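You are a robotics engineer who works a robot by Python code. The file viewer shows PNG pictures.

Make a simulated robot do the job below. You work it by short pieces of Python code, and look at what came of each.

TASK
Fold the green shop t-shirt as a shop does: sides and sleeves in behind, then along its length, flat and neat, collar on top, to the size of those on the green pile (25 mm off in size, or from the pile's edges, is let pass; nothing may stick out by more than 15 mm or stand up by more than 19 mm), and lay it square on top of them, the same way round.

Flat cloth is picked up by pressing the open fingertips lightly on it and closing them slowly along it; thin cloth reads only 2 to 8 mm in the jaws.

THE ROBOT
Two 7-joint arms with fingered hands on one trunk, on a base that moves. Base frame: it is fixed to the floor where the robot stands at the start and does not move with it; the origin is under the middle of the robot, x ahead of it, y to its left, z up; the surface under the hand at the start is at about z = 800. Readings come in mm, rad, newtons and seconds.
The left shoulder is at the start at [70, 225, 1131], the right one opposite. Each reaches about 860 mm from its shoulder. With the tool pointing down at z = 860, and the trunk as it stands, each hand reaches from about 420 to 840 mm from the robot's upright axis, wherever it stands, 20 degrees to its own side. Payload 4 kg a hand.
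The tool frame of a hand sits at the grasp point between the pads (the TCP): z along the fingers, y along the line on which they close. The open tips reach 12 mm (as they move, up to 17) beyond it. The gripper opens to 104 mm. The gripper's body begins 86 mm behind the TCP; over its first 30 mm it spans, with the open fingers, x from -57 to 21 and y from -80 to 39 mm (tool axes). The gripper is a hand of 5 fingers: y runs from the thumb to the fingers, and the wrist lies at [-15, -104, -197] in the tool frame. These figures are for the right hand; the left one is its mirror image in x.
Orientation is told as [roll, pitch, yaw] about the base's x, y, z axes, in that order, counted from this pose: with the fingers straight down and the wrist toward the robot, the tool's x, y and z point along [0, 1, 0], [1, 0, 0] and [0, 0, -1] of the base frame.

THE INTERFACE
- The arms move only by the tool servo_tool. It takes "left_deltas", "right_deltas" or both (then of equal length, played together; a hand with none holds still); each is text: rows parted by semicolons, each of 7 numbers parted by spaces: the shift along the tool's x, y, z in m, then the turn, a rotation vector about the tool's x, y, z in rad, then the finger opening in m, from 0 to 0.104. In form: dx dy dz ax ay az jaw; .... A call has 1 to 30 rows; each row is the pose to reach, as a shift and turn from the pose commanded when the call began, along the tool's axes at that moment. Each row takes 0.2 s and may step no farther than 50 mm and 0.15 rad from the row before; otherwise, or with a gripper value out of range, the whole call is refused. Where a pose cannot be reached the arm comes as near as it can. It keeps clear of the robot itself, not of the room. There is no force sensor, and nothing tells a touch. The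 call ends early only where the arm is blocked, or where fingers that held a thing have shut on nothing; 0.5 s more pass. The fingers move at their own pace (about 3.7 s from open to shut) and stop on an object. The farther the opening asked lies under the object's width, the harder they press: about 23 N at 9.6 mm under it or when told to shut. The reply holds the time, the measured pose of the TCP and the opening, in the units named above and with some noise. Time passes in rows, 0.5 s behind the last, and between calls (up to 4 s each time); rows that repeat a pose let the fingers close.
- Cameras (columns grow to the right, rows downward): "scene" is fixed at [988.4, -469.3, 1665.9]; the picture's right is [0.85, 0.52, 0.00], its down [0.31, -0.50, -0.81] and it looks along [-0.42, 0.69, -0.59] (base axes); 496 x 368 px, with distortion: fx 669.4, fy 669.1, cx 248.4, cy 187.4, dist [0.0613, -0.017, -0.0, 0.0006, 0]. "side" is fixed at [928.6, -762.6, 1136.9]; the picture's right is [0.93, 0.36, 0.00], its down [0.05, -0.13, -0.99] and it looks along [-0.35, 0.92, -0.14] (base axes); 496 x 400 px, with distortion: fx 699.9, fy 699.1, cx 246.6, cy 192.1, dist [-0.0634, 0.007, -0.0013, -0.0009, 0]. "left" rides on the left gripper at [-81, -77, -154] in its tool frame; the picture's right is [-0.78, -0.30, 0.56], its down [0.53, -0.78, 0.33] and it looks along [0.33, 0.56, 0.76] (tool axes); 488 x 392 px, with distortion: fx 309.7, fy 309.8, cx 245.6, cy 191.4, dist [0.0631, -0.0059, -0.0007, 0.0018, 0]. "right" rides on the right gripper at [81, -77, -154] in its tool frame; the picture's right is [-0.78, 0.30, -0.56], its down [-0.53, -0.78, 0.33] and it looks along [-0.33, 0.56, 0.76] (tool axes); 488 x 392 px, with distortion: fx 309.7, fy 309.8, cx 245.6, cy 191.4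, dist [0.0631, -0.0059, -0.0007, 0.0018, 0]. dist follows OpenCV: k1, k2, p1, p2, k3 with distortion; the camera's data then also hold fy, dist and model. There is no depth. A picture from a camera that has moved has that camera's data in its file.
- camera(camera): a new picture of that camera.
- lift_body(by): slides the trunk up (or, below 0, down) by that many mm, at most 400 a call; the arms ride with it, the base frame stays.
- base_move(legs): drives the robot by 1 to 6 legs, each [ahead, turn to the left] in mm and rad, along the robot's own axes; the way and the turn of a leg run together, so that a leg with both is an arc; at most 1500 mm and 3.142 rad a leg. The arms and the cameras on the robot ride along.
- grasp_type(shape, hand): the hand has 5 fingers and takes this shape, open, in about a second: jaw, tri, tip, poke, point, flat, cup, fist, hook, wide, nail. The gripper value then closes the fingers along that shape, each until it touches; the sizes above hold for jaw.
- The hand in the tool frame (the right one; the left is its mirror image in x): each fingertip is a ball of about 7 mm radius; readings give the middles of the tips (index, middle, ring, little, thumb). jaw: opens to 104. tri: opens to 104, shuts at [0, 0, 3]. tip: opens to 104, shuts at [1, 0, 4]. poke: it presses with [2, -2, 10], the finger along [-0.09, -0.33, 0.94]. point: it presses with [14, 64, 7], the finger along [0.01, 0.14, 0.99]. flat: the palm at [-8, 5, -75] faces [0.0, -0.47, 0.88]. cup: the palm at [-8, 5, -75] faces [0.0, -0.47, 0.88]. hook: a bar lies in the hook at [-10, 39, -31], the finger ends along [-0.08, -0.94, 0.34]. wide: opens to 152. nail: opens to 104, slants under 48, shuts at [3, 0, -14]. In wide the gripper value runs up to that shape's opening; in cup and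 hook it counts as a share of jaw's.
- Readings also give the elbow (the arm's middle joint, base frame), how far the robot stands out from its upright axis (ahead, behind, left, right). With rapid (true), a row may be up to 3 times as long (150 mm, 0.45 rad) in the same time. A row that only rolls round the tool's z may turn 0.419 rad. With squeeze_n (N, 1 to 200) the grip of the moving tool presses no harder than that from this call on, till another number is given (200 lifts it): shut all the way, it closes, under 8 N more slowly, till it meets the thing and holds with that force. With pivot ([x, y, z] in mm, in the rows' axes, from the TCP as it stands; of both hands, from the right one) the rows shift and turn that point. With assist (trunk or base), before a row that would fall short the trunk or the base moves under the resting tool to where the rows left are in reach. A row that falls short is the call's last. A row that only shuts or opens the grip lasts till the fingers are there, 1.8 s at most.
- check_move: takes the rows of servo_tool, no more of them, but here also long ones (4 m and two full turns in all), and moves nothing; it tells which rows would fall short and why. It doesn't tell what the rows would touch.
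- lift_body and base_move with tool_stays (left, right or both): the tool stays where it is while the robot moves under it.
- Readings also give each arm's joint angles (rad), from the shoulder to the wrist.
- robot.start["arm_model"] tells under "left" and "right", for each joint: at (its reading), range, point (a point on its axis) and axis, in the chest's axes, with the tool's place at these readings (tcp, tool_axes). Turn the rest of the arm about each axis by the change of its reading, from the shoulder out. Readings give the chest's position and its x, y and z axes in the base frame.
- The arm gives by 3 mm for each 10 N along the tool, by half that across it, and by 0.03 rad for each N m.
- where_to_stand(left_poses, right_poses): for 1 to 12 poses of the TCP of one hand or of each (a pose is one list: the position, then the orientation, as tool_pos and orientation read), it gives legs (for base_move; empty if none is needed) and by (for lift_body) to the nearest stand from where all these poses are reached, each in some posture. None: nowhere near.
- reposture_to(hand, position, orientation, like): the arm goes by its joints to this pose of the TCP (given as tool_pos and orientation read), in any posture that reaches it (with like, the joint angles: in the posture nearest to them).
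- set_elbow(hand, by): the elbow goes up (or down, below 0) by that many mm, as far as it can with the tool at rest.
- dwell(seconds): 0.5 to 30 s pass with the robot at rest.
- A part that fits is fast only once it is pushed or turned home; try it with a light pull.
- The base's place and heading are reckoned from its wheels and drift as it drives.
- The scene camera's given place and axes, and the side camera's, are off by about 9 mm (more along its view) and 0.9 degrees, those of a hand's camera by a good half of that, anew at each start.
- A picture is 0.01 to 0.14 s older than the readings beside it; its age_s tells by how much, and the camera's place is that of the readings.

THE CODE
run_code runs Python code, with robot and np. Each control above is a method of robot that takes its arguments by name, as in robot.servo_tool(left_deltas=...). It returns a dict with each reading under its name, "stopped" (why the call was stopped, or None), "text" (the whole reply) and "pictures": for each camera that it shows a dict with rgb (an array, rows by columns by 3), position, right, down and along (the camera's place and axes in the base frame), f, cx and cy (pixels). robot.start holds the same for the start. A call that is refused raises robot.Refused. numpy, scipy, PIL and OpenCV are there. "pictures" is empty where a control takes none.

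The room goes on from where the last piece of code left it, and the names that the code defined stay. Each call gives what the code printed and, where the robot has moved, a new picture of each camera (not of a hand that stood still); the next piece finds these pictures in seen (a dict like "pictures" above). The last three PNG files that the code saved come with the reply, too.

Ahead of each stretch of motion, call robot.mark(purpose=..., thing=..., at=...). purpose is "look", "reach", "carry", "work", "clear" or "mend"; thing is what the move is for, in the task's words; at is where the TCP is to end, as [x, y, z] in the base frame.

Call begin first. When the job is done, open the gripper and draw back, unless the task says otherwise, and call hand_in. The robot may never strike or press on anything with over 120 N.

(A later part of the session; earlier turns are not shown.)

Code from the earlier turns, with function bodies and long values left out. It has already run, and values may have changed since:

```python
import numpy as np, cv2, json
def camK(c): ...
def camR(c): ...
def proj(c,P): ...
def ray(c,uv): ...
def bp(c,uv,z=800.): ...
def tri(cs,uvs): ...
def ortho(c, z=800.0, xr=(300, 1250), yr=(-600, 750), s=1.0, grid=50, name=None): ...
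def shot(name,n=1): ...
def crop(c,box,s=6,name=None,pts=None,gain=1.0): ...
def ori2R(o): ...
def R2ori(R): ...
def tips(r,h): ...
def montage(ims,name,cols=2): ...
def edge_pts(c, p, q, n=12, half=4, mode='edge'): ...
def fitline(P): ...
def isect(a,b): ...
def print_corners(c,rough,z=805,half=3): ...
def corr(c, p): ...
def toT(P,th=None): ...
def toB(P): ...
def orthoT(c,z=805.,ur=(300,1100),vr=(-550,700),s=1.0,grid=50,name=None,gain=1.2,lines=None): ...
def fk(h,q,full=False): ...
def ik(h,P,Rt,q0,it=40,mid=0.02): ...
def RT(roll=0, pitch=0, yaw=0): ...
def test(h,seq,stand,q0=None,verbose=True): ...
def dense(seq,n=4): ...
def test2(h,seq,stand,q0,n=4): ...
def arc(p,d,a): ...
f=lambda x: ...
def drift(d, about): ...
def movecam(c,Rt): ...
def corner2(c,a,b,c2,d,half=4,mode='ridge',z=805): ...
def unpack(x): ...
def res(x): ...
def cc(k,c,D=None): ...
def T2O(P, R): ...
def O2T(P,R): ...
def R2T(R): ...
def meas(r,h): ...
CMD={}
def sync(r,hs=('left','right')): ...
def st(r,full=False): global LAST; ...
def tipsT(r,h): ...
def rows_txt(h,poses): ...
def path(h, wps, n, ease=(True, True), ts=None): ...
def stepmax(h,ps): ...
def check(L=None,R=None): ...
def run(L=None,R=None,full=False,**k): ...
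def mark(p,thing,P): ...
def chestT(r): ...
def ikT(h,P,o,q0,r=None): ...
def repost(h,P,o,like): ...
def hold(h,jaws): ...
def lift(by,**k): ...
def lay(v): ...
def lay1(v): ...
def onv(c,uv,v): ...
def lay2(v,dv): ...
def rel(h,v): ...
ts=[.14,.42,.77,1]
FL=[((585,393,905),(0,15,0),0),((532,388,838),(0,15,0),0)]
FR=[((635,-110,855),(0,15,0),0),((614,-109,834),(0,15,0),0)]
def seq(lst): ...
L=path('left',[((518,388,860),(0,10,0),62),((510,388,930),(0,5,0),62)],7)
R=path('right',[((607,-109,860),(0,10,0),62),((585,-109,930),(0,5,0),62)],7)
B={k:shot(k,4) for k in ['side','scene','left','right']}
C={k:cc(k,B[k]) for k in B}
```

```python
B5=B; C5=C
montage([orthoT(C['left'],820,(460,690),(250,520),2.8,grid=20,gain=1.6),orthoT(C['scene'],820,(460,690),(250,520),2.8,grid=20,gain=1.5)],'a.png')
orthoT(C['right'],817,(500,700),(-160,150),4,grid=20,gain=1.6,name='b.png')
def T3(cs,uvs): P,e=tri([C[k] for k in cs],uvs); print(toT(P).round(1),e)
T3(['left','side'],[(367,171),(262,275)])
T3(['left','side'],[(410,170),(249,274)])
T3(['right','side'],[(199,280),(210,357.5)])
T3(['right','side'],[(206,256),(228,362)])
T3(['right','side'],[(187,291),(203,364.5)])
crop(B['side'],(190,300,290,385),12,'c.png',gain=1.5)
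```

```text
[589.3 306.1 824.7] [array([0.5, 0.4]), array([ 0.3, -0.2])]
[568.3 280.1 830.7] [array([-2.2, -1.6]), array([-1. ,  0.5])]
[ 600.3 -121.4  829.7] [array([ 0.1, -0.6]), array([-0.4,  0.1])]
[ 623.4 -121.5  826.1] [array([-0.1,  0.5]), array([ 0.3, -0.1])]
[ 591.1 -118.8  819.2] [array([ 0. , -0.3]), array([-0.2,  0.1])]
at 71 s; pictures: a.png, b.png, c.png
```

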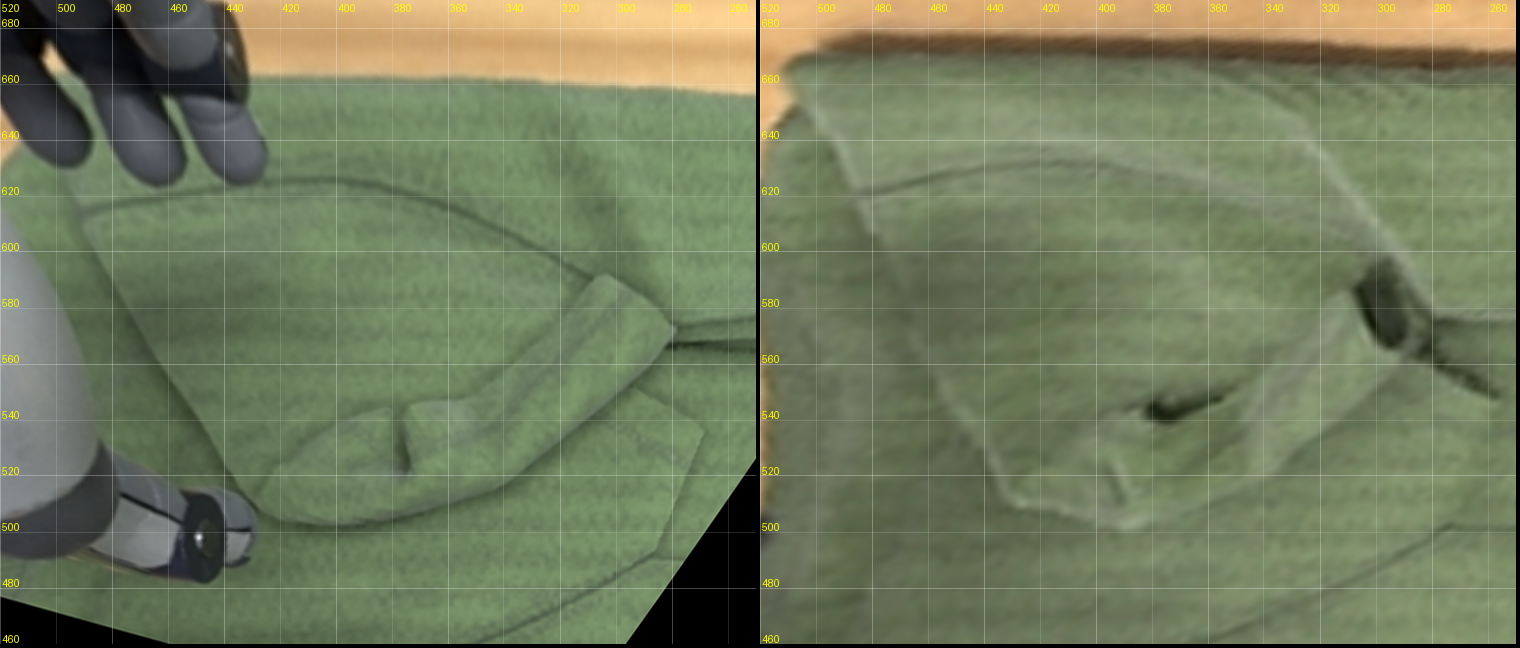

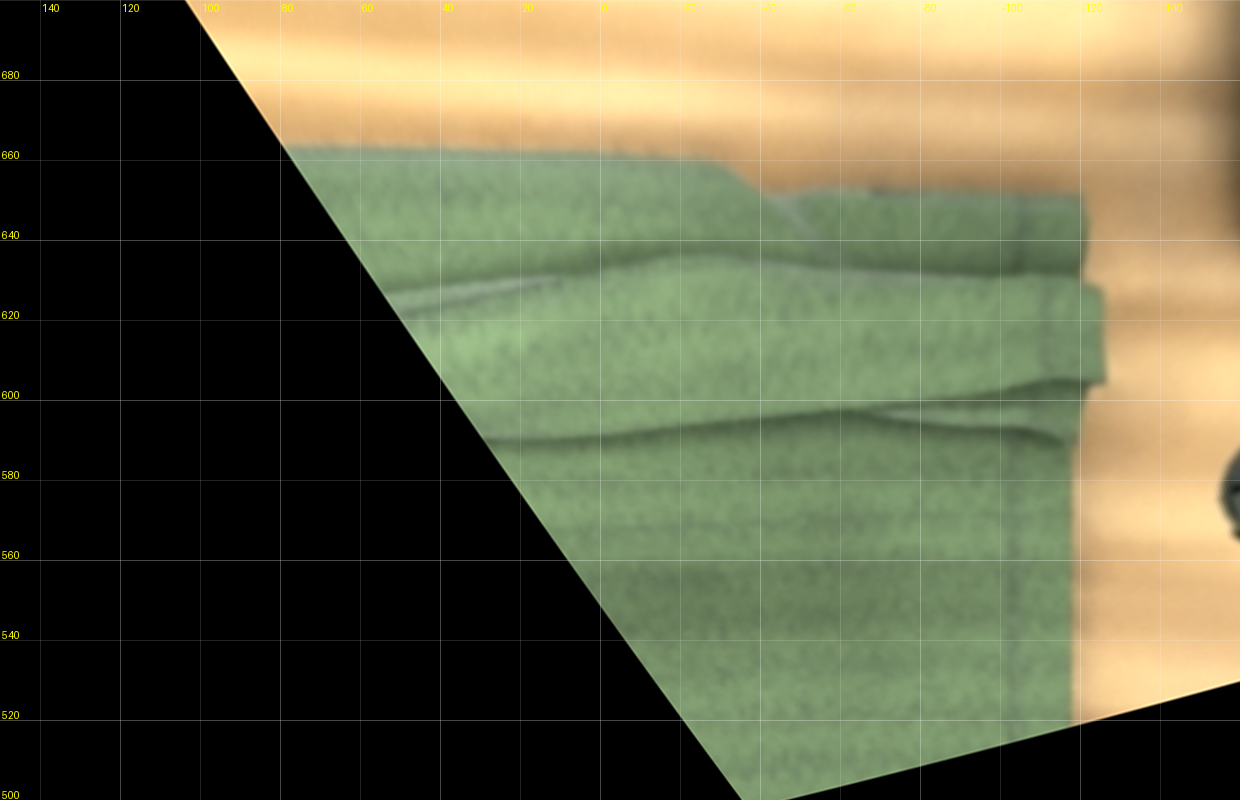

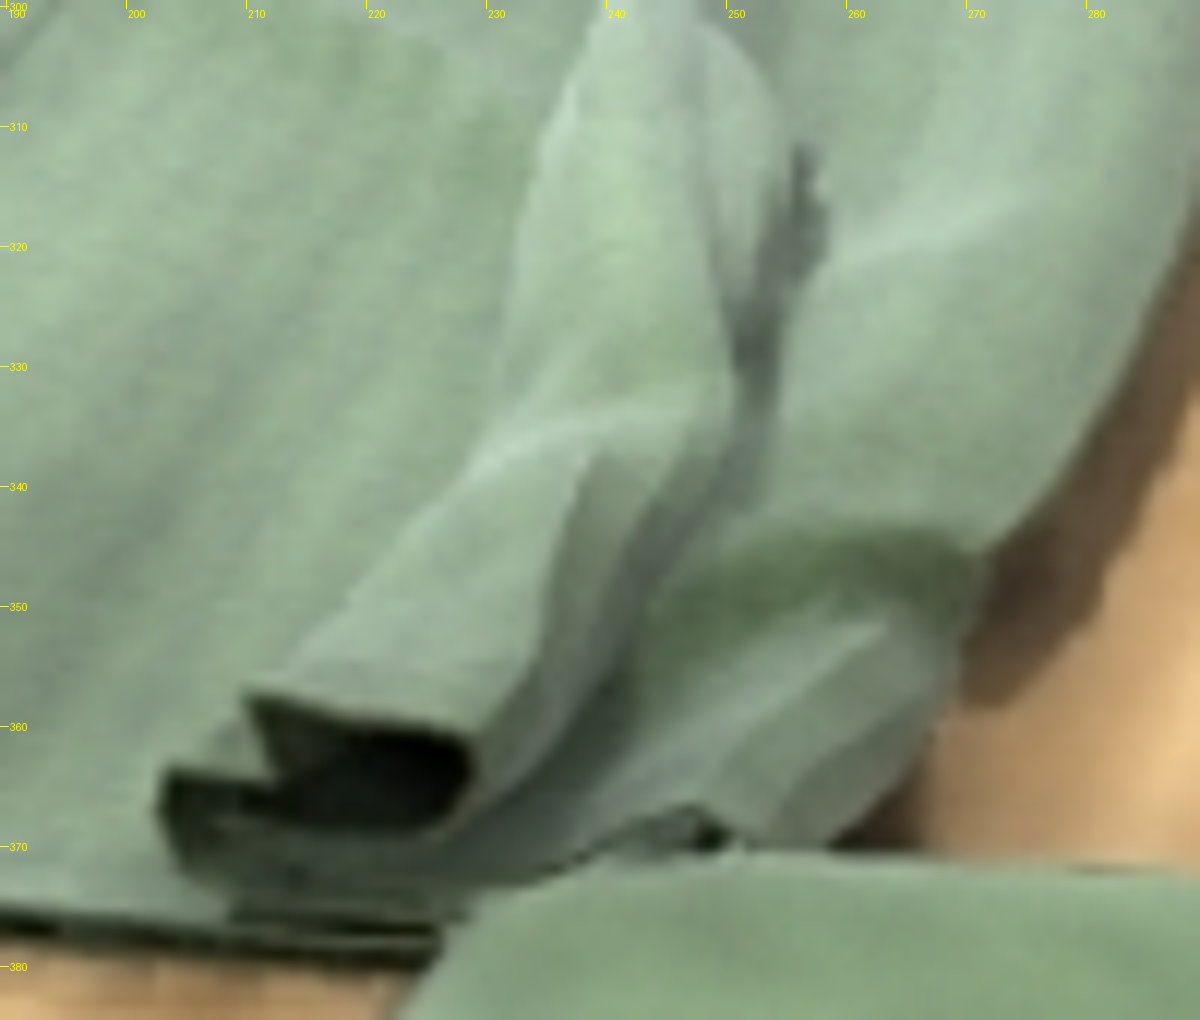

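```python
def pinpose(Pf,zt,j,yaw,roll=0):
    # fingertips' middle at Pf, thumb tip at height zt, opening j
    d=j+14; off=1.4 if j>20 else 1.4+(20-j)*.06
    th=-np.degrees(np.arcsin(np.clip((zt-Pf[2]-off)/d,-.35,.35)))
    R=RT(roll,th,yaw); return (np.array(Pf,float)-R@[0,j/2+7,4.2],R,float(j))
def tow(p): return (p[0],tuple(R2T(p[1])),p[2])
SL=[pinpose((572,380,813),818,j,25) for j in (6,6,11,16)]+[pinpose((572,380,813),820,j,25) for j in range(21,92,5)]
SR=[pinpose((648,-92,811),815,6,0),pinpose((646,-92,811),815,6,0),pinpose((645,-92,811),815,11,0),pinpose((644,-92,811),816,16,0)]+[pinpose((644,-92,811),816,j,0) for j in range(21,92,5)]
for s in (SL,SR): print([ (p[0].round().tolist(),R2T(p[1]).round().tolist(),p[2]) for p in (s[0],s[4],s[-1])])
def above(p,dz,j=None): return (p[0]+[0,0,dz],tuple(R2T(p[1])),p[2] if j is None else j)
AL=path('left',[above(SL[0],55),above(SL[0],22),above(SL[0],0)],15,ts=[.55,.8,1]); AR=path('right',[above(SR[0],55),above(SR[0],24),above(SR[0],0)],15,ts=[.55,.8,1])
AL=[(p,R_,6.) for p,R_,j in AL]; AR=[(p,R_,6.) for p,R_,j in AR]
check(AL+SL[4::2],AR+SR[4::2])
```

```text
[([564.0, 376.0, 819.0], [0.0, -8.0, 25.0], 6.0), ([557.0, 373.0, 820.0], [-0.0, -9.0, 25.0], 21.0), ([525.0, 358.0, 820.0], [0.0, -3.0, 25.0], 91.0)]
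[([638.0, -92.0, 816.0], [0.0, -5.0, 0.0], 6.0), ([627.0, -92.0, 817.0], [0.0, -6.0, 0.0], 21.0), ([592.0, -92.0, 817.0], [0.0, -2.0, 0.0], 91.0)]
left 23 rows, max step 14.0 mm 0.102 rad
right 23 rows, max step 14.5 mm 0.036 rad
every row is in reach
left fingertips at the last pose, as now bent (base frame): [[497.0, 459.0, 814.0], [487.0, 473.0, 814.0], [478.0, 487.0, 818.0], [472.0, 500.0, 830.0], [430.0, 420.0, 819.0]]
right fingertips at the last pose, as now bent (base frame): [[640.0, 22.0, 811.0], [642.0, 5.0, 811.0], [646.0, -11.0, 814.0], [651.0, -26.0, 827.0], [565.0, 3.0, 815.0]]
at 71 s; pictures: scene, side
```

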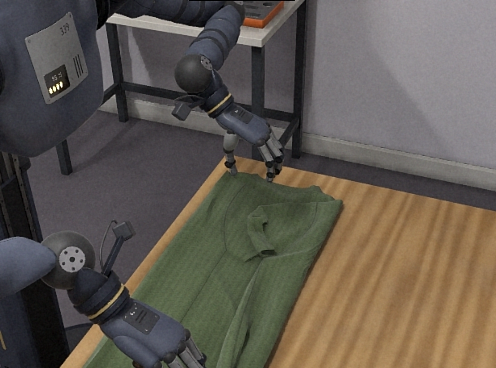

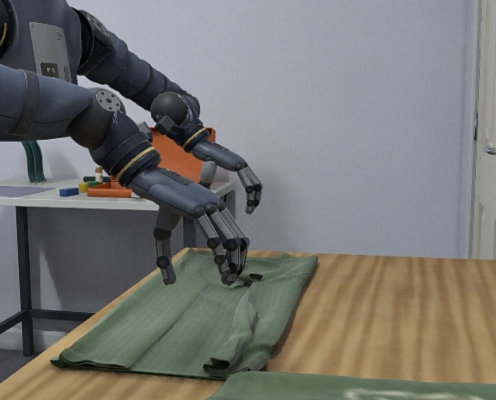

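```python
mark('mend','green shop t-shirt (smooth out the rolled cuff and seam)',(525,358,820))
r=run(AL,AR,full=True); print(tipsT(r,'left').round(1)); print(tipsT(r,'right').round(1))
B={k:shot(k,2) for k in ['side','left','right']}
montage([crop(B['left'],(180,150,420,392),3,gain=1.6),crop(B['right'],(80,150,320,392),3,gain=1.6)],'c.png'); crop(B['side'],(180,240,330,390),7,'a.png',gain=1.4)
```

```text
t 74.1 stopped None chest [ 122.6  209.6 1251.8] hd 0.1
  left [564.  376.3 818.9] [-0.  -7.7 24.8] gap 5.9 meas-cmd [0.4 0.3 0.4] q [ 0.65  0.72 -1.24  2.01  0.33 -1.57  1.62]
    tips [[-5.9, 10.1, 3.9], [10.5, 10.3, 3.8], [27.8, 11.4, -0.1], [43.4, 13.4, -12.5], [0.5, -11.6, 3.3]]
  right [638.9 -91.9 816.3] [ 0.1 -4.9 -0.1] gap 5.5 meas-cmd [0.5 0.1 0.2] q [ 0.66  1.02 -1.11  1.77  0.61 -0.92  0.91]
    tips [[5.8, 9.6, 4.2], [-11.0, 10.3, 4.6], [-27.9, 10.1, 0.3], [-42.9, 13.5, -11.7], [-0.4, -11.2, 2.9]]
[[575.1 374.9 813.7]
 [568.4 389.9 813.8]
 [562.6 406.3 817.5]
 [559.4 422.  829.5]
 [552.9 371.8 817.2]]
[[ 648.1  -86.1  811.3]
 [ 648.7 -102.9  810.8]
 [ 648.9 -119.8  815.1]
 [ 653.3 -134.9  826.7]
 [ 627.5  -92.3  814.4]]
at 74 s; pictures: scene, right, left, side, c.png, a.png
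```

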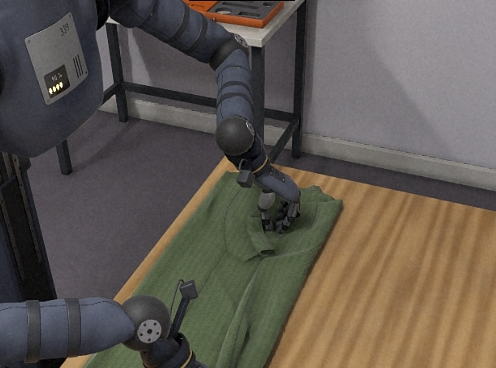

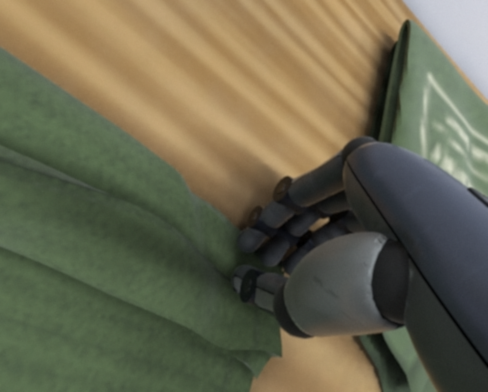

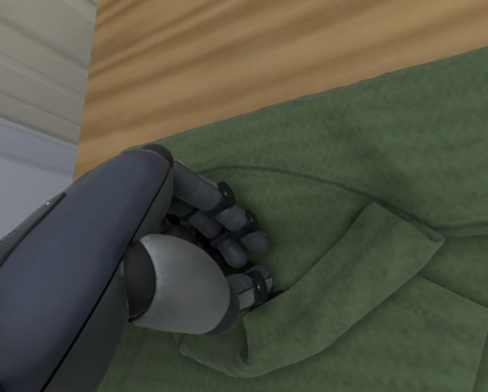

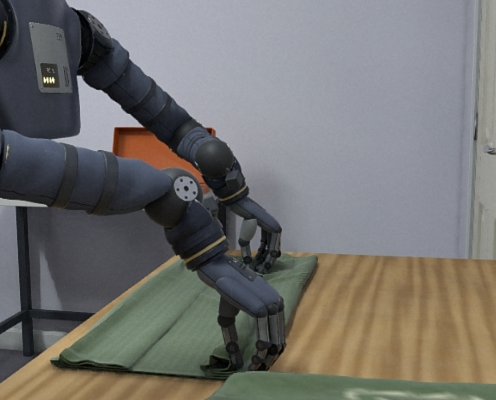

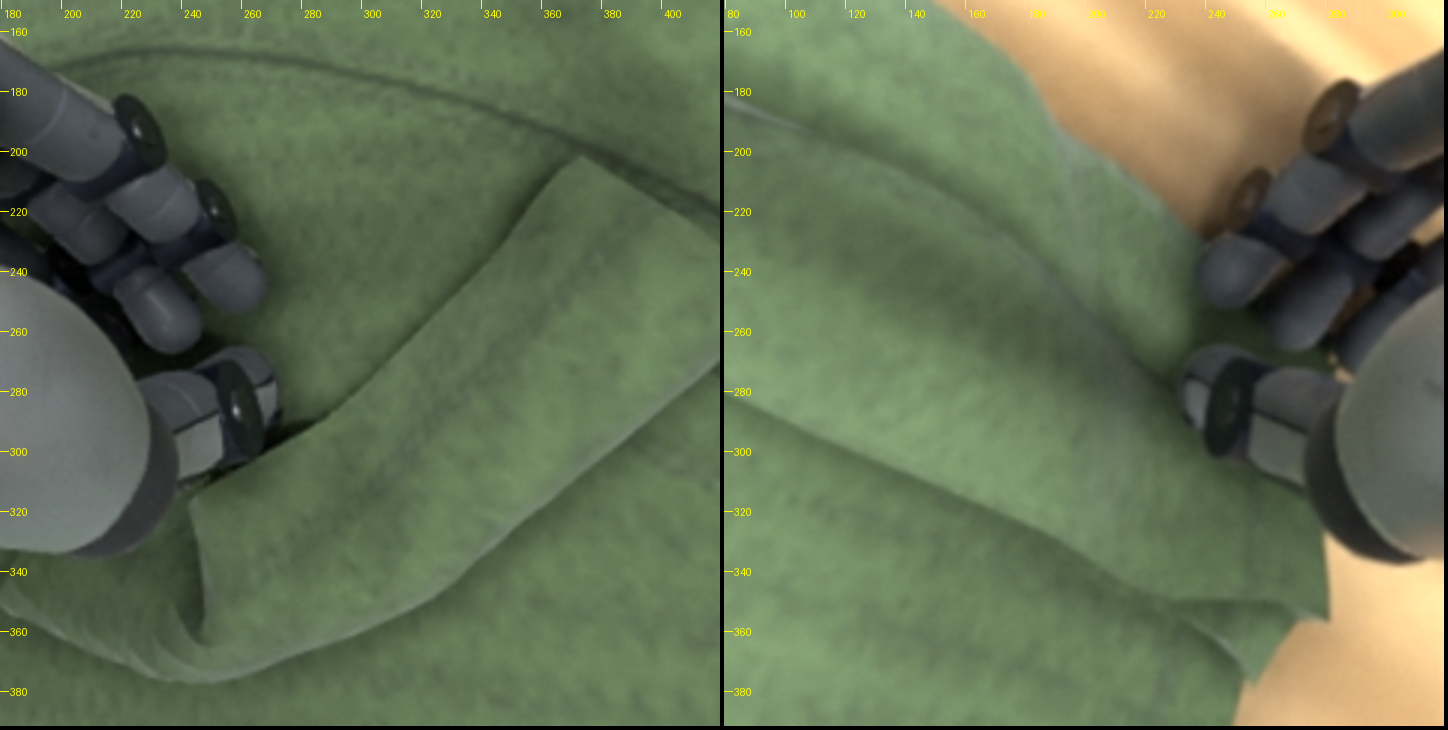

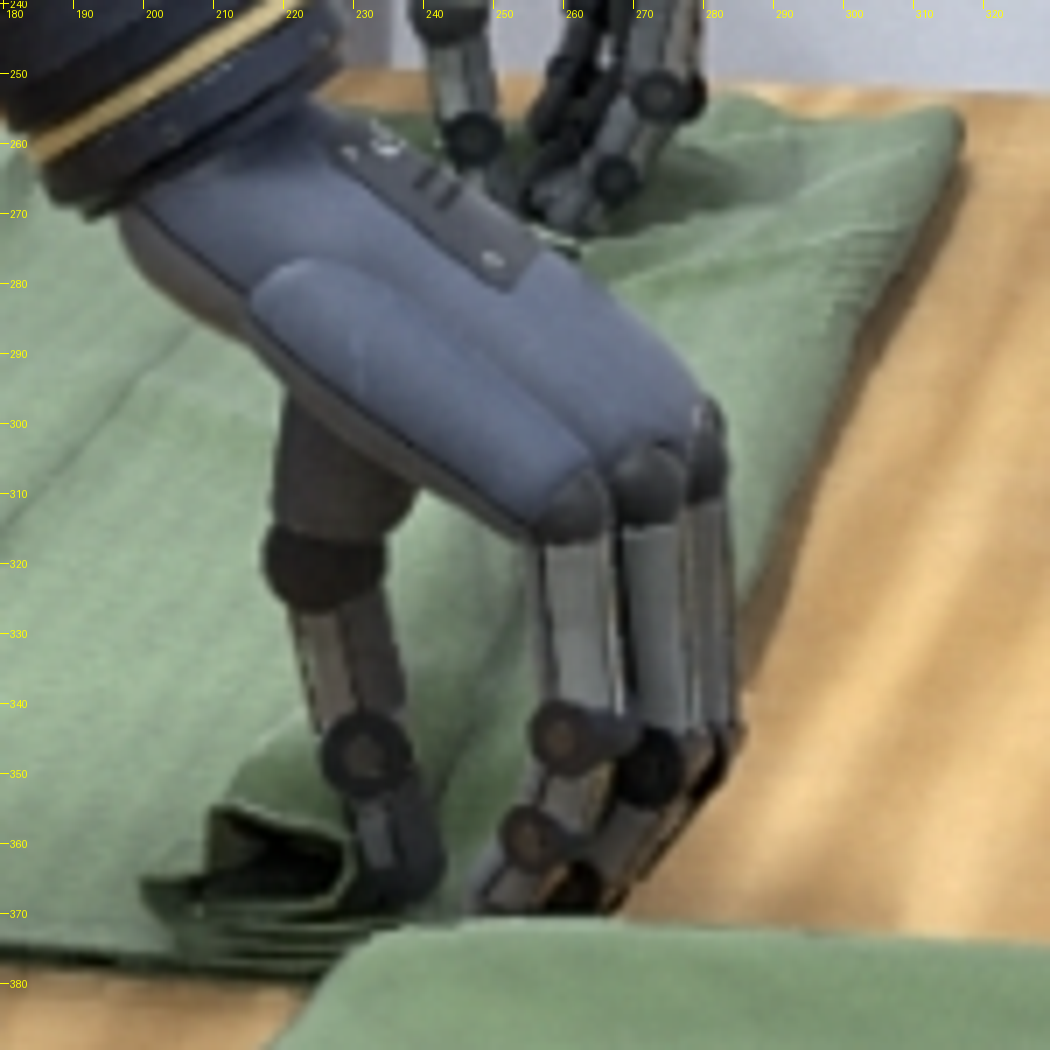

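```python
SL=[pinpose((572,380,811.5),818,j,25) for j in (6,11,16)]+[pinpose((572,380,811.5),819,j,25) for j in range(21,92,5)]
SR=[pinpose((647,-92,809.8),815,6,0),pinpose((646,-92,809.5),815,11,0),pinpose((646,-92,809.5),815,16,0)]+[pinpose((646,-92,809.5),815,j,0) for j in range(21,92,5)]
r=run(SL,SR,full=True); print(tipsT(r,'left').round(1)); print(tipsT(r,'right').round(1))
B={k:shot(k,3) for k in ['side','left','right','scene']}; C={k:cc(k,B[k]) for k in B}
montage([crop(B['left'],(180,100,488,392),3,gain=1.6),crop(B['right'],(0,100,308,392),3,gain=1.6)],'c.png'); crop(B['side'],(130,240,330,390),6,'a.png',gain=1.4); orthoT(C['scene'],810,(340,740),(-150,640),1.8,name='b.png',grid=25)
```

```text
t 78.2 stopped None chest [ 122.6  209.3 1251.8] hd 0.1
  left [525.1 357.2 819.8] [-0.  -3.2 25. ] gap 93.6 meas-cmd [ 0.3 -0.7  1.1] q [ 0.6   0.69 -1.33  2.12  0.16 -1.69  1.73]
    tips [[-6.4, 55.8, 3.8], [10.8, 57.0, 4.1], [27.6, 53.1, 0.9], [42.8, 53.2, -16.8], [-0.3, -53.6, 3.0]]
  right [593.2 -92.  815.7] [ 0.2 -2.1 -0.1] gap 92.5 meas-cmd [-0.5 -0.  -0. ] q [ 0.52  1.12 -1.09  1.94  0.45 -0.9   1.07]
    tips [[6.4, 52.1, 4.2], [-11.1, 52.2, 3.7], [-26.3, 53.0, 0.4], [-43.5, 52.7, -16.1], [0.5, -56.3, 2.8]]
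[[578.1 374.9 812.9]
 [571.9 391.  812.5]
 [561.4 404.6 815.9]
 [555.9 418.9 833.6]
 [476.5 334.3 819.8]]
[[ 645.1  -85.7  809.6]
 [ 645.2 -103.2  810. ]
 [ 646.1 -118.4  813.2]
 [ 646.4 -135.7  829.7]
 [ 536.9  -91.4  815. ]]
at 78 s; pictures: scene, right, left, side, c.png, a.png, b.png
```

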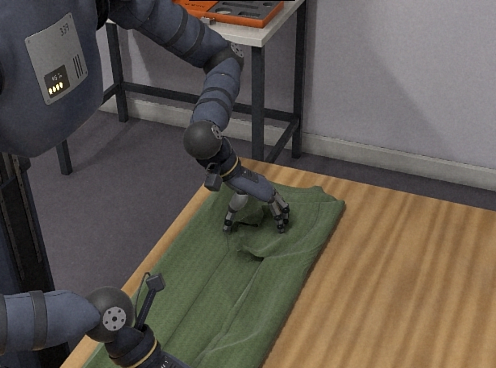

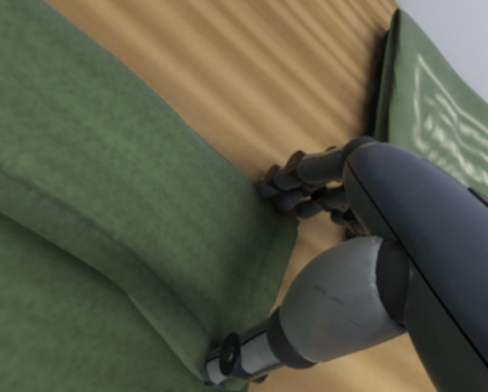

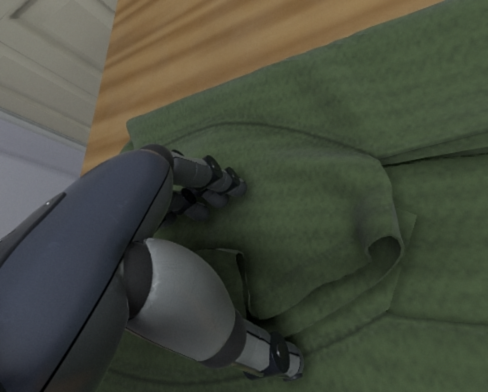

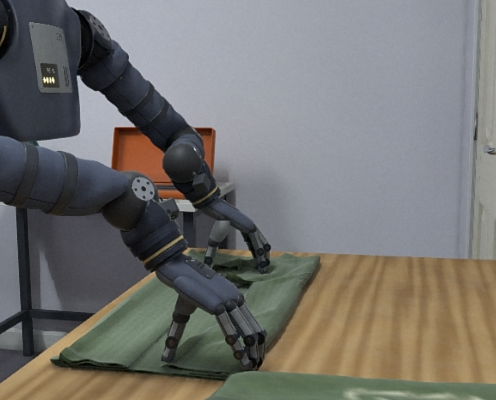

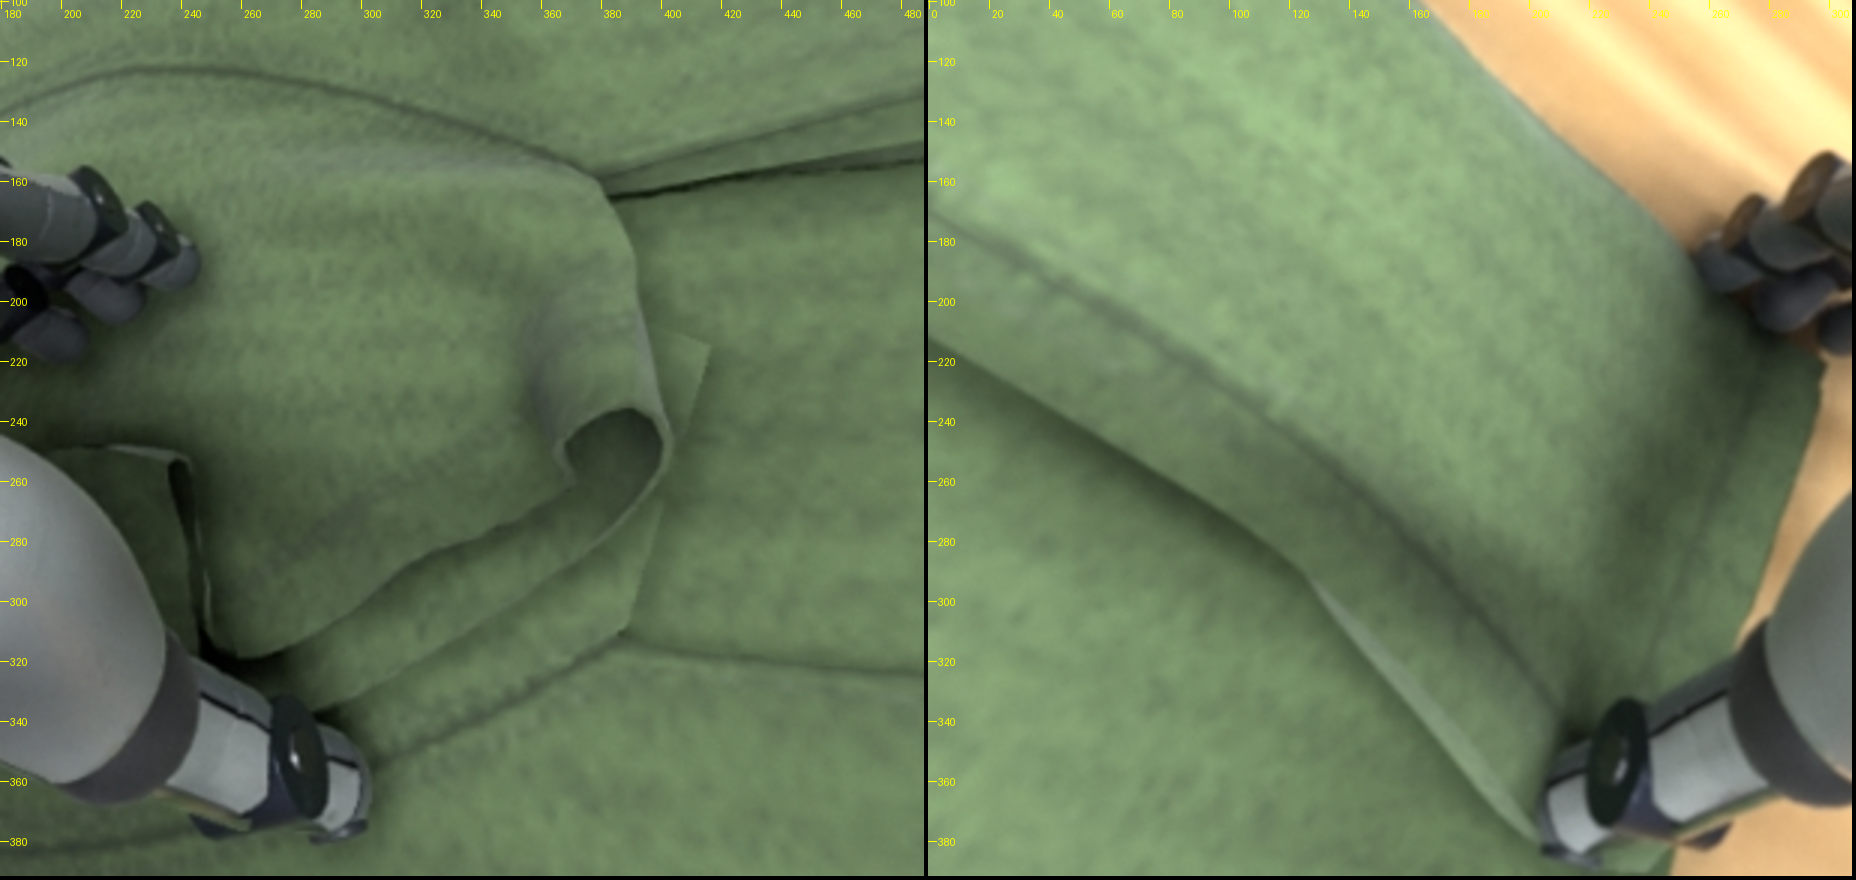

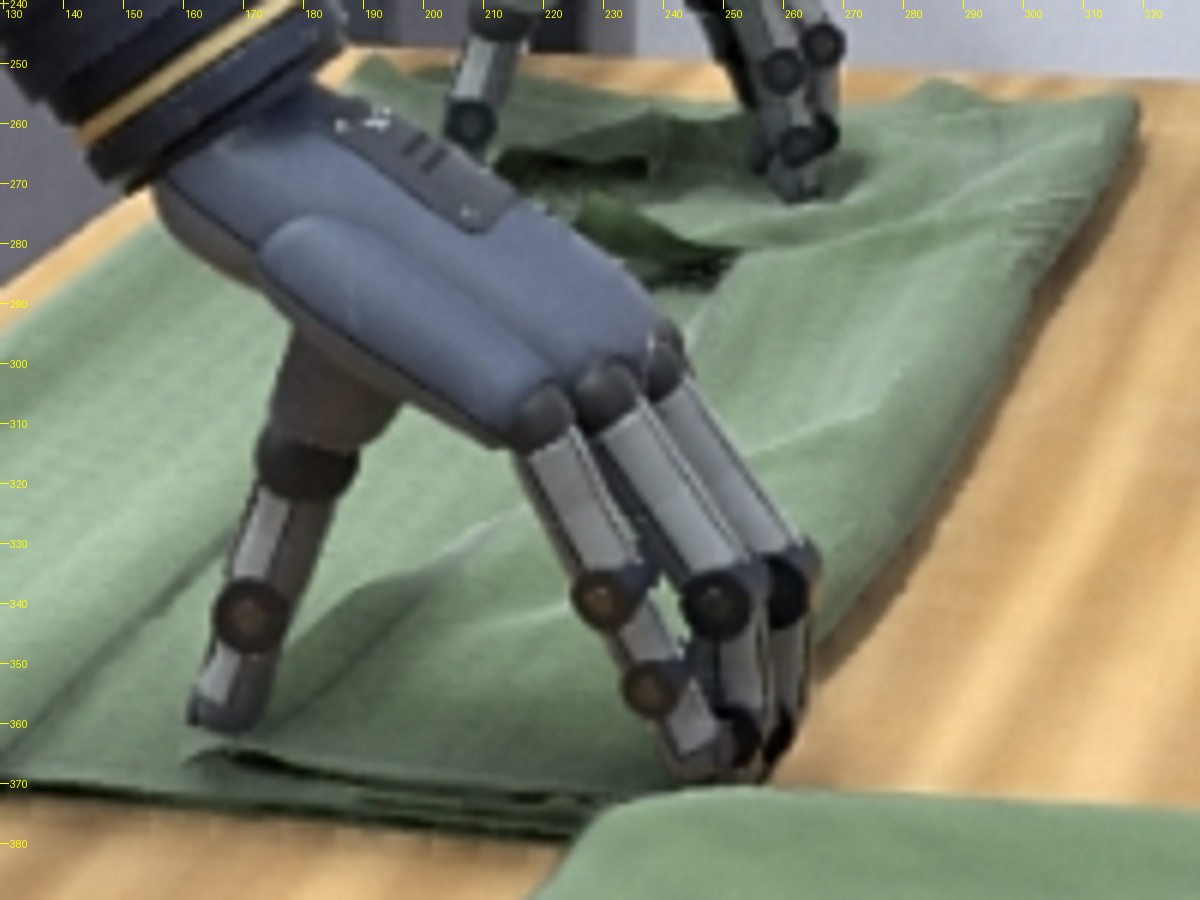

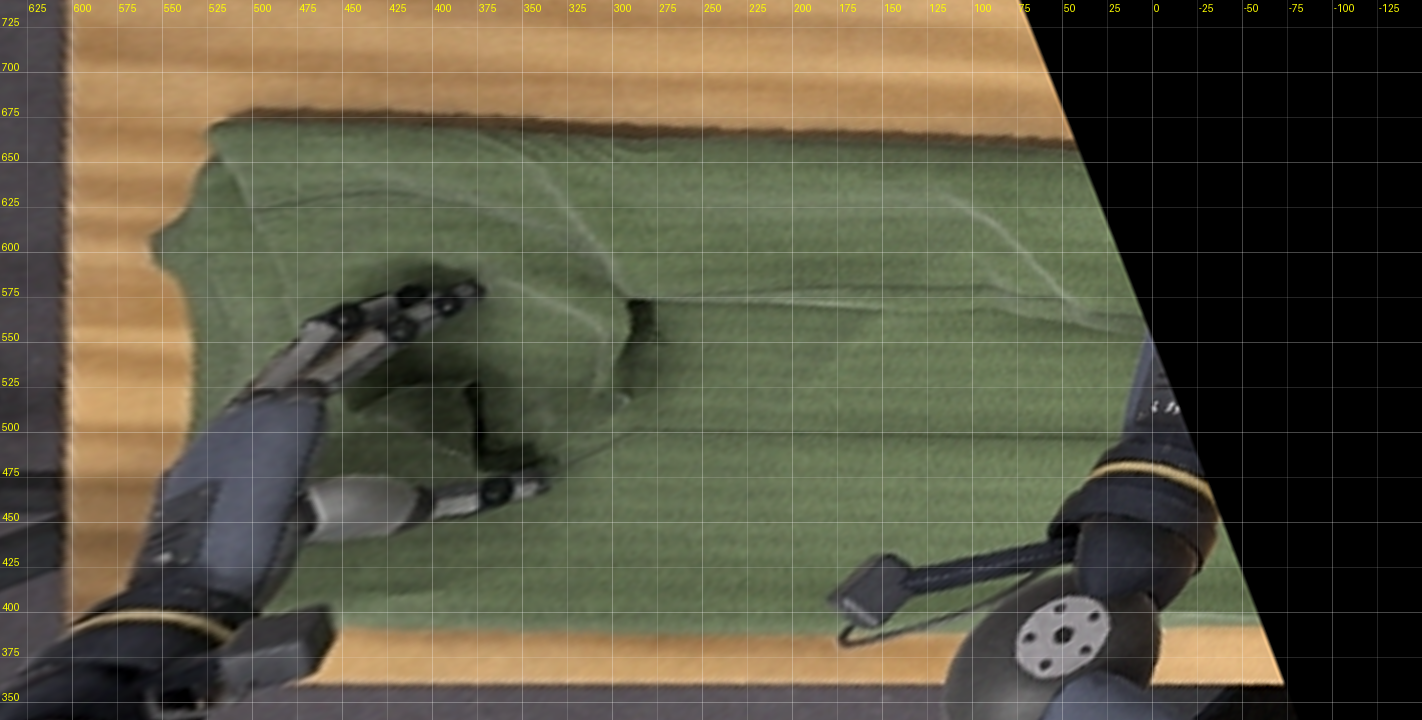

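```python
mark('mend','green shop t-shirt (smooth out the sleeve tip)',(548,402,820))
L=path('left',[((526,360,850),(0,-3,25),80),((545,400,880),(0,-6,5),20)],12,ts=[.3,1])
L=[(p,R_,(91 if i<2 else 6)) for i,(p,R_,j) in enumerate(L)]
R=path('right',[((592,-92,850),(0,-2,0),91),((520,-100,930),(0,0,35),62)],12,ts=[.3,1])
r=run(L,R)
B={k:shot(k,4) for k in ['side','left','right','scene']}; C={k:cc(k,B[k]) for k in B}
crop(B['left'],(150,100,488,392),4,'c.png',gain=1.7); crop(B['side'],(30,230,330,390),5,'a.png',gain=1.4)
montage([orthoT(C['left'],820,(420,650),(250,520),2.8,grid=20,gain=1.7),orthoT(C['scene'],820,(420,650),(250,520),2.8,grid=20,gain=1.5)],'b.png')
```

```text
t 81.2 stopped None chest [ 122.8  209.6 1251.9] hd 0.1
  left [545.8 399.9 879.9] [ 0.  -5.9  5. ] gap 6.3 meas-cmd [ 0.8 -0.1 -0.1] q [ 0.73  0.95 -1.24  2.24  0.45 -1.42  1.34]
  right [ 520.5 -100.4  930.4] [-0.2  0.3 35.1] gap 59.9 meas-cmd [ 0.5 -0.4  0.4] q [ 0.66  1.56 -1.12  2.22  1.16 -0.57  0.17]
at 81 s; pictures: scene, right, left, side, c.png, a.png, b.png
```

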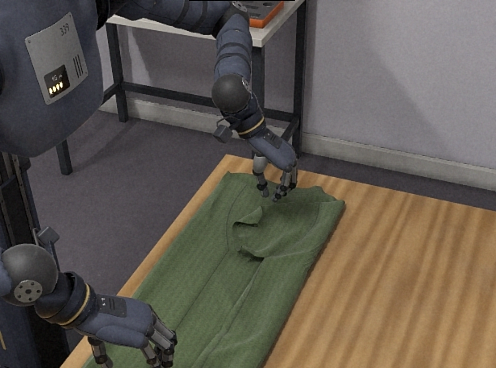

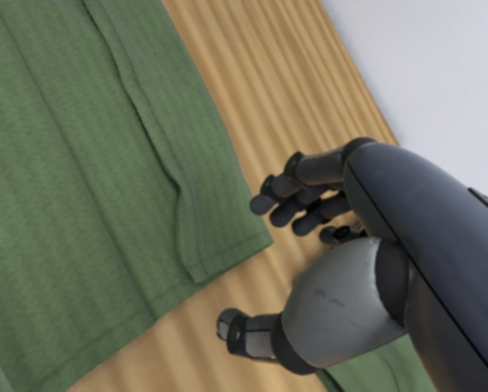

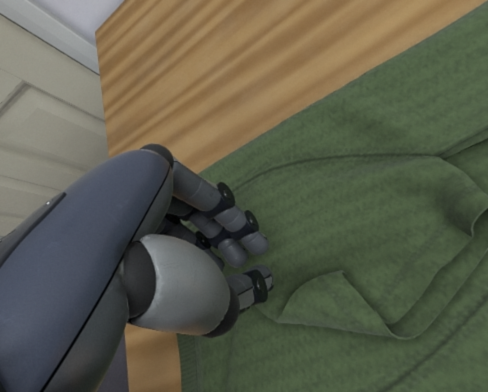

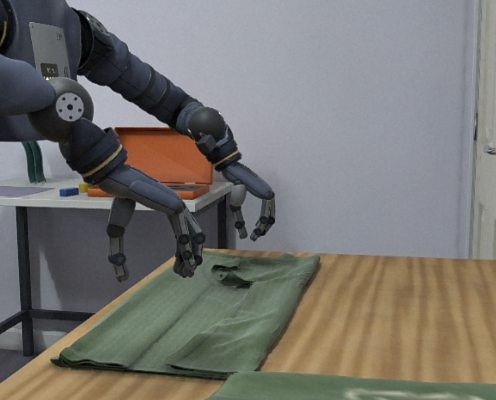

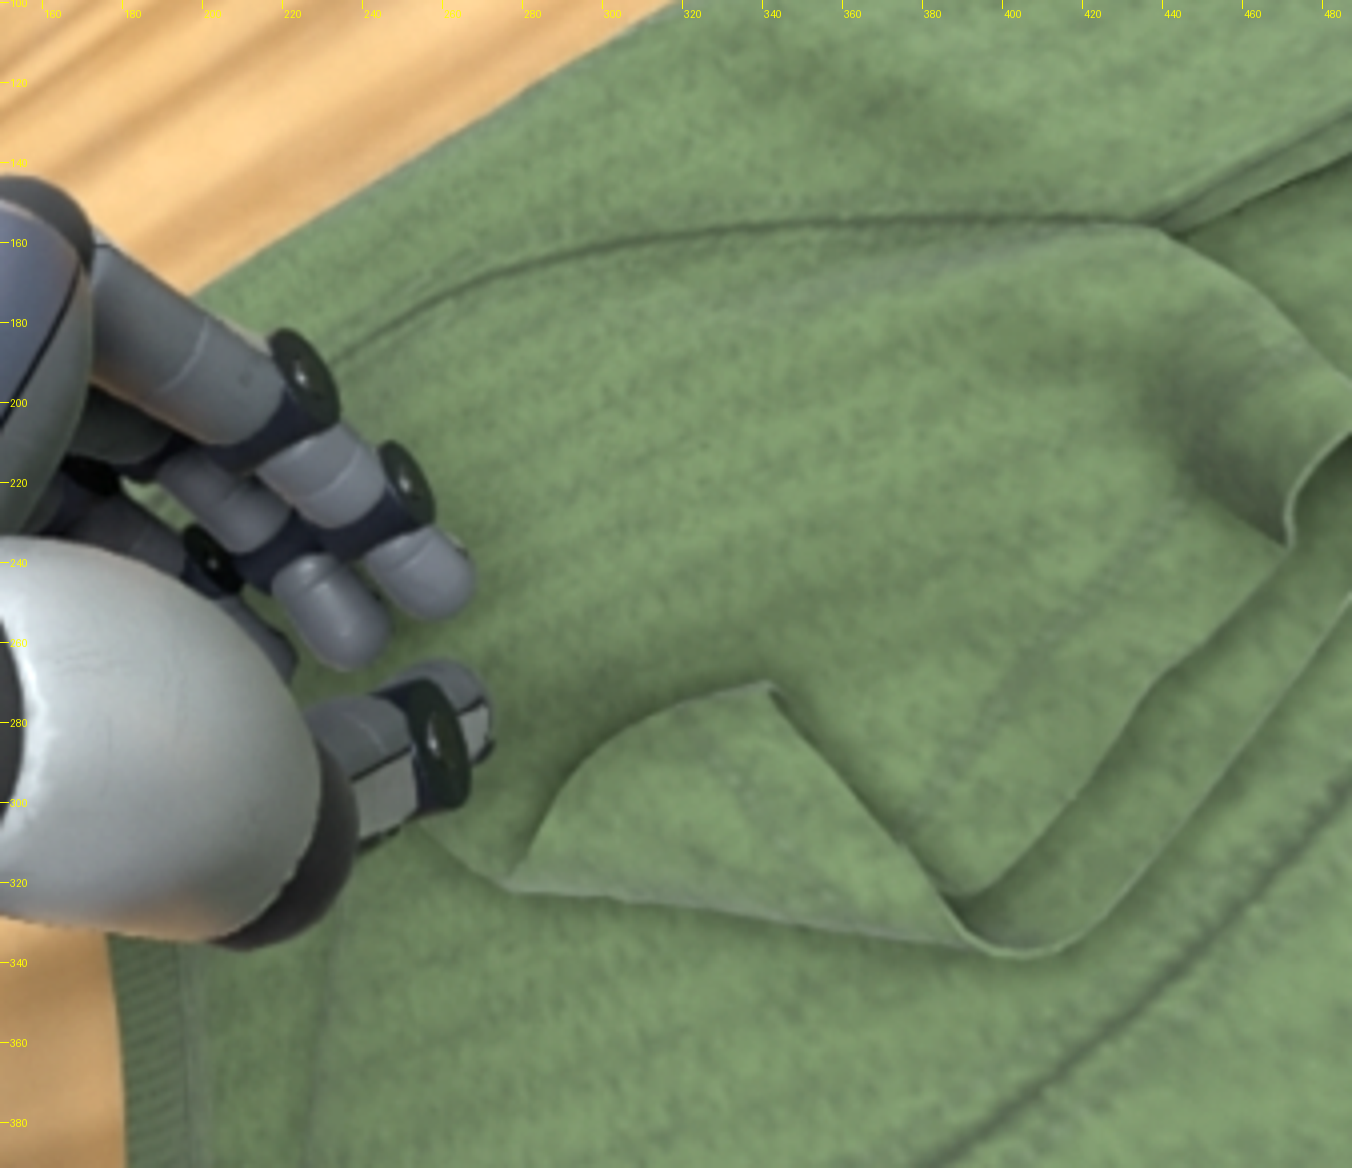

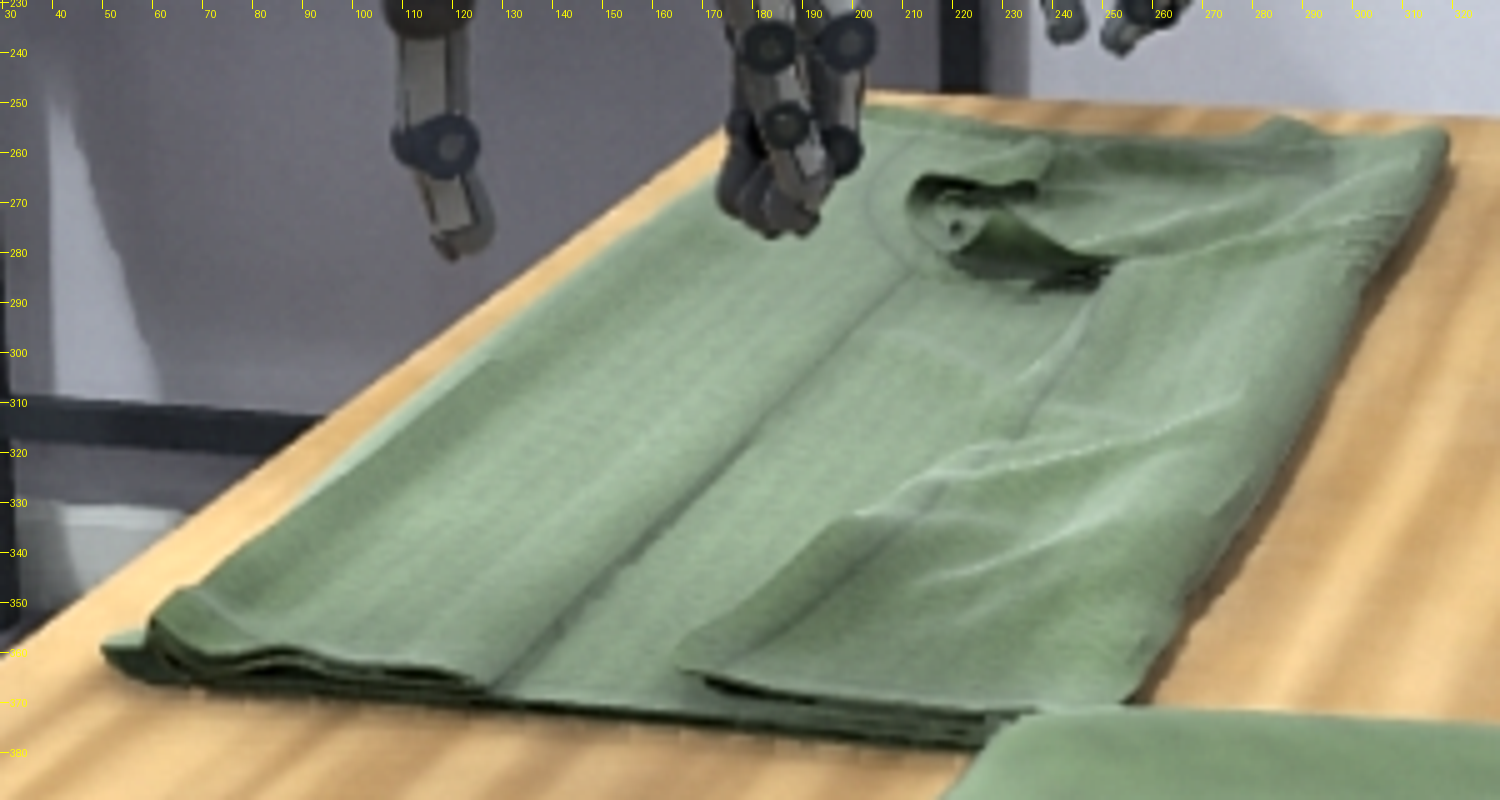

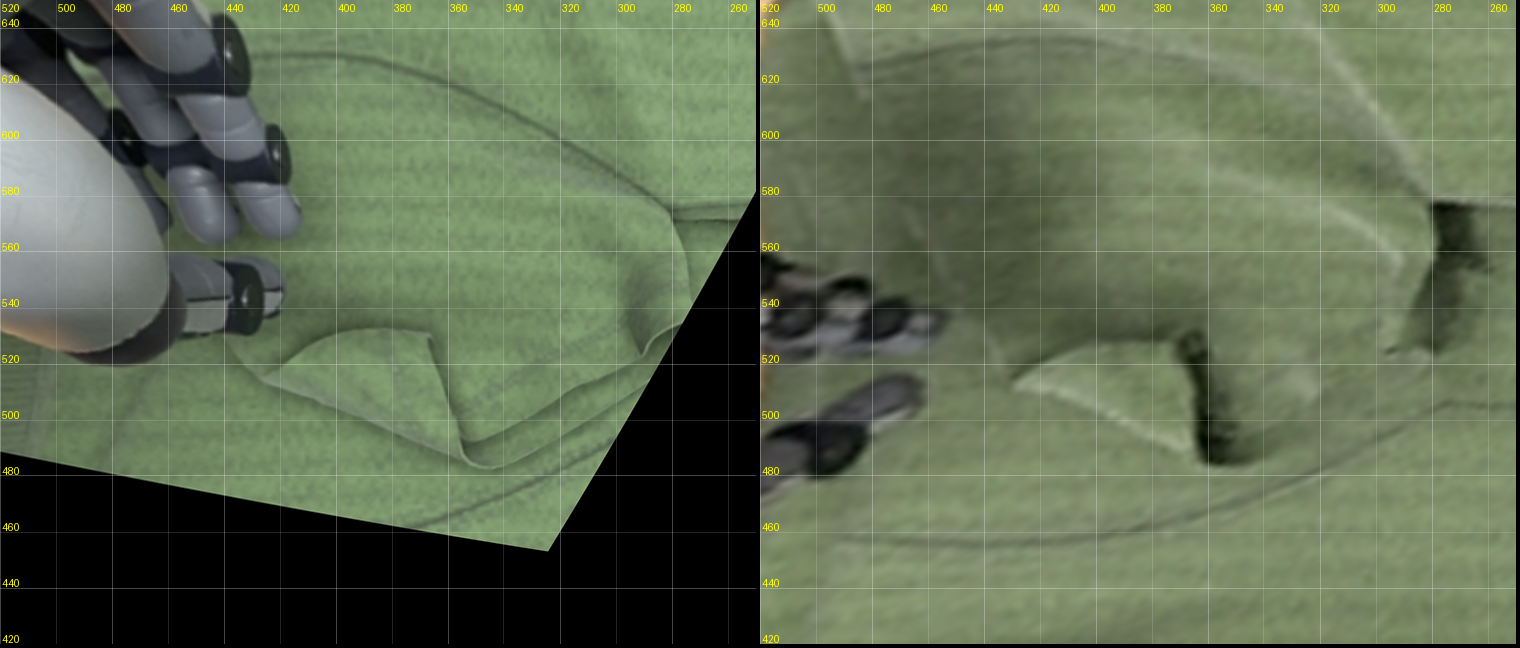

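```python
Pf=(561,367,811.5)
SL=[pinpose(Pf,817,j,-21) for j in (6,11,16)]+[pinpose(Pf,818,j,-21) for j in range(21,62,5)]+[pinpose(Pf,819.5,j,-21) for j in range(66,87,5)]
AL=path('left',[above(SL[0],25),above(SL[0],0)],8,ts=[.6,1])
r=run(L=AL+SL[1:])
mark('reach','green shop t-shirt (hem)',(620,-90,815))
L=path('left',[(CMD['left'][0]+[0,0,30],(0,-4,-21),86),((570,230,930),(0,0,-45),64)],9,ts=[.3,1])
r=run(L=L)
B={k:shot(k,4) for k in ['side','left','right','scene']}; C={k:cc(k,B[k]) for k in B}; B6,C6=B,C
crop(B['side'],(30,230,330,390),5,'a.png',gain=1.4); orthoT(C['scene'],810,(340,740),(-150,640),1.8,name='b.png',grid=25)
montage([orthoT(C['right'],810,(360,700),(-160,200),2.2,grid=20,gain=1.4),orthoT(C['left'],810,(360,700),(-160,200),2.2,grid=20,gain=1.5)],'c.png')
```

```text
t 86.5 stopped None chest [ 122.7  209.3 1251.7] hd 0.1
  left [514.8 384.4 819.8] [  0.2  -3.8 -21.1] gap 88.4 meas-cmd [ 0.2 -0.4  0.8] q [ 0.62  1.02 -1.35  2.18  0.33 -1.01  1.01]
  right [ 520.6 -100.5  930.3] [-0.1  0.3 35. ] gap 62.2 meas-cmd [ 0.6 -0.5  0.3] q [ 0.66  1.56 -1.11  2.22  1.17 -0.57  0.17]
t 88.8 stopped None chest [ 123.   209.4 1251.8] hd 0.1
  left [569.8 229.8 929.8] [  0.   -0.2 -45. ] gap 61.4 meas-cmd [-0.2 -0.2 -0.2] q [ 0.99  0.63 -1.34  2.08  0.73 -1.15  0.65]
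  right [ 520.8 -100.4  930.2] [-0.1  0.3 35. ] gap 62.2 meas-cmd [ 0.8 -0.4  0.2] q [ 0.66  1.56 -1.11  2.22  1.16 -0.57  0.17]
at 89 s; pictures: scene, left, side, a.png, b.png, c.png
```

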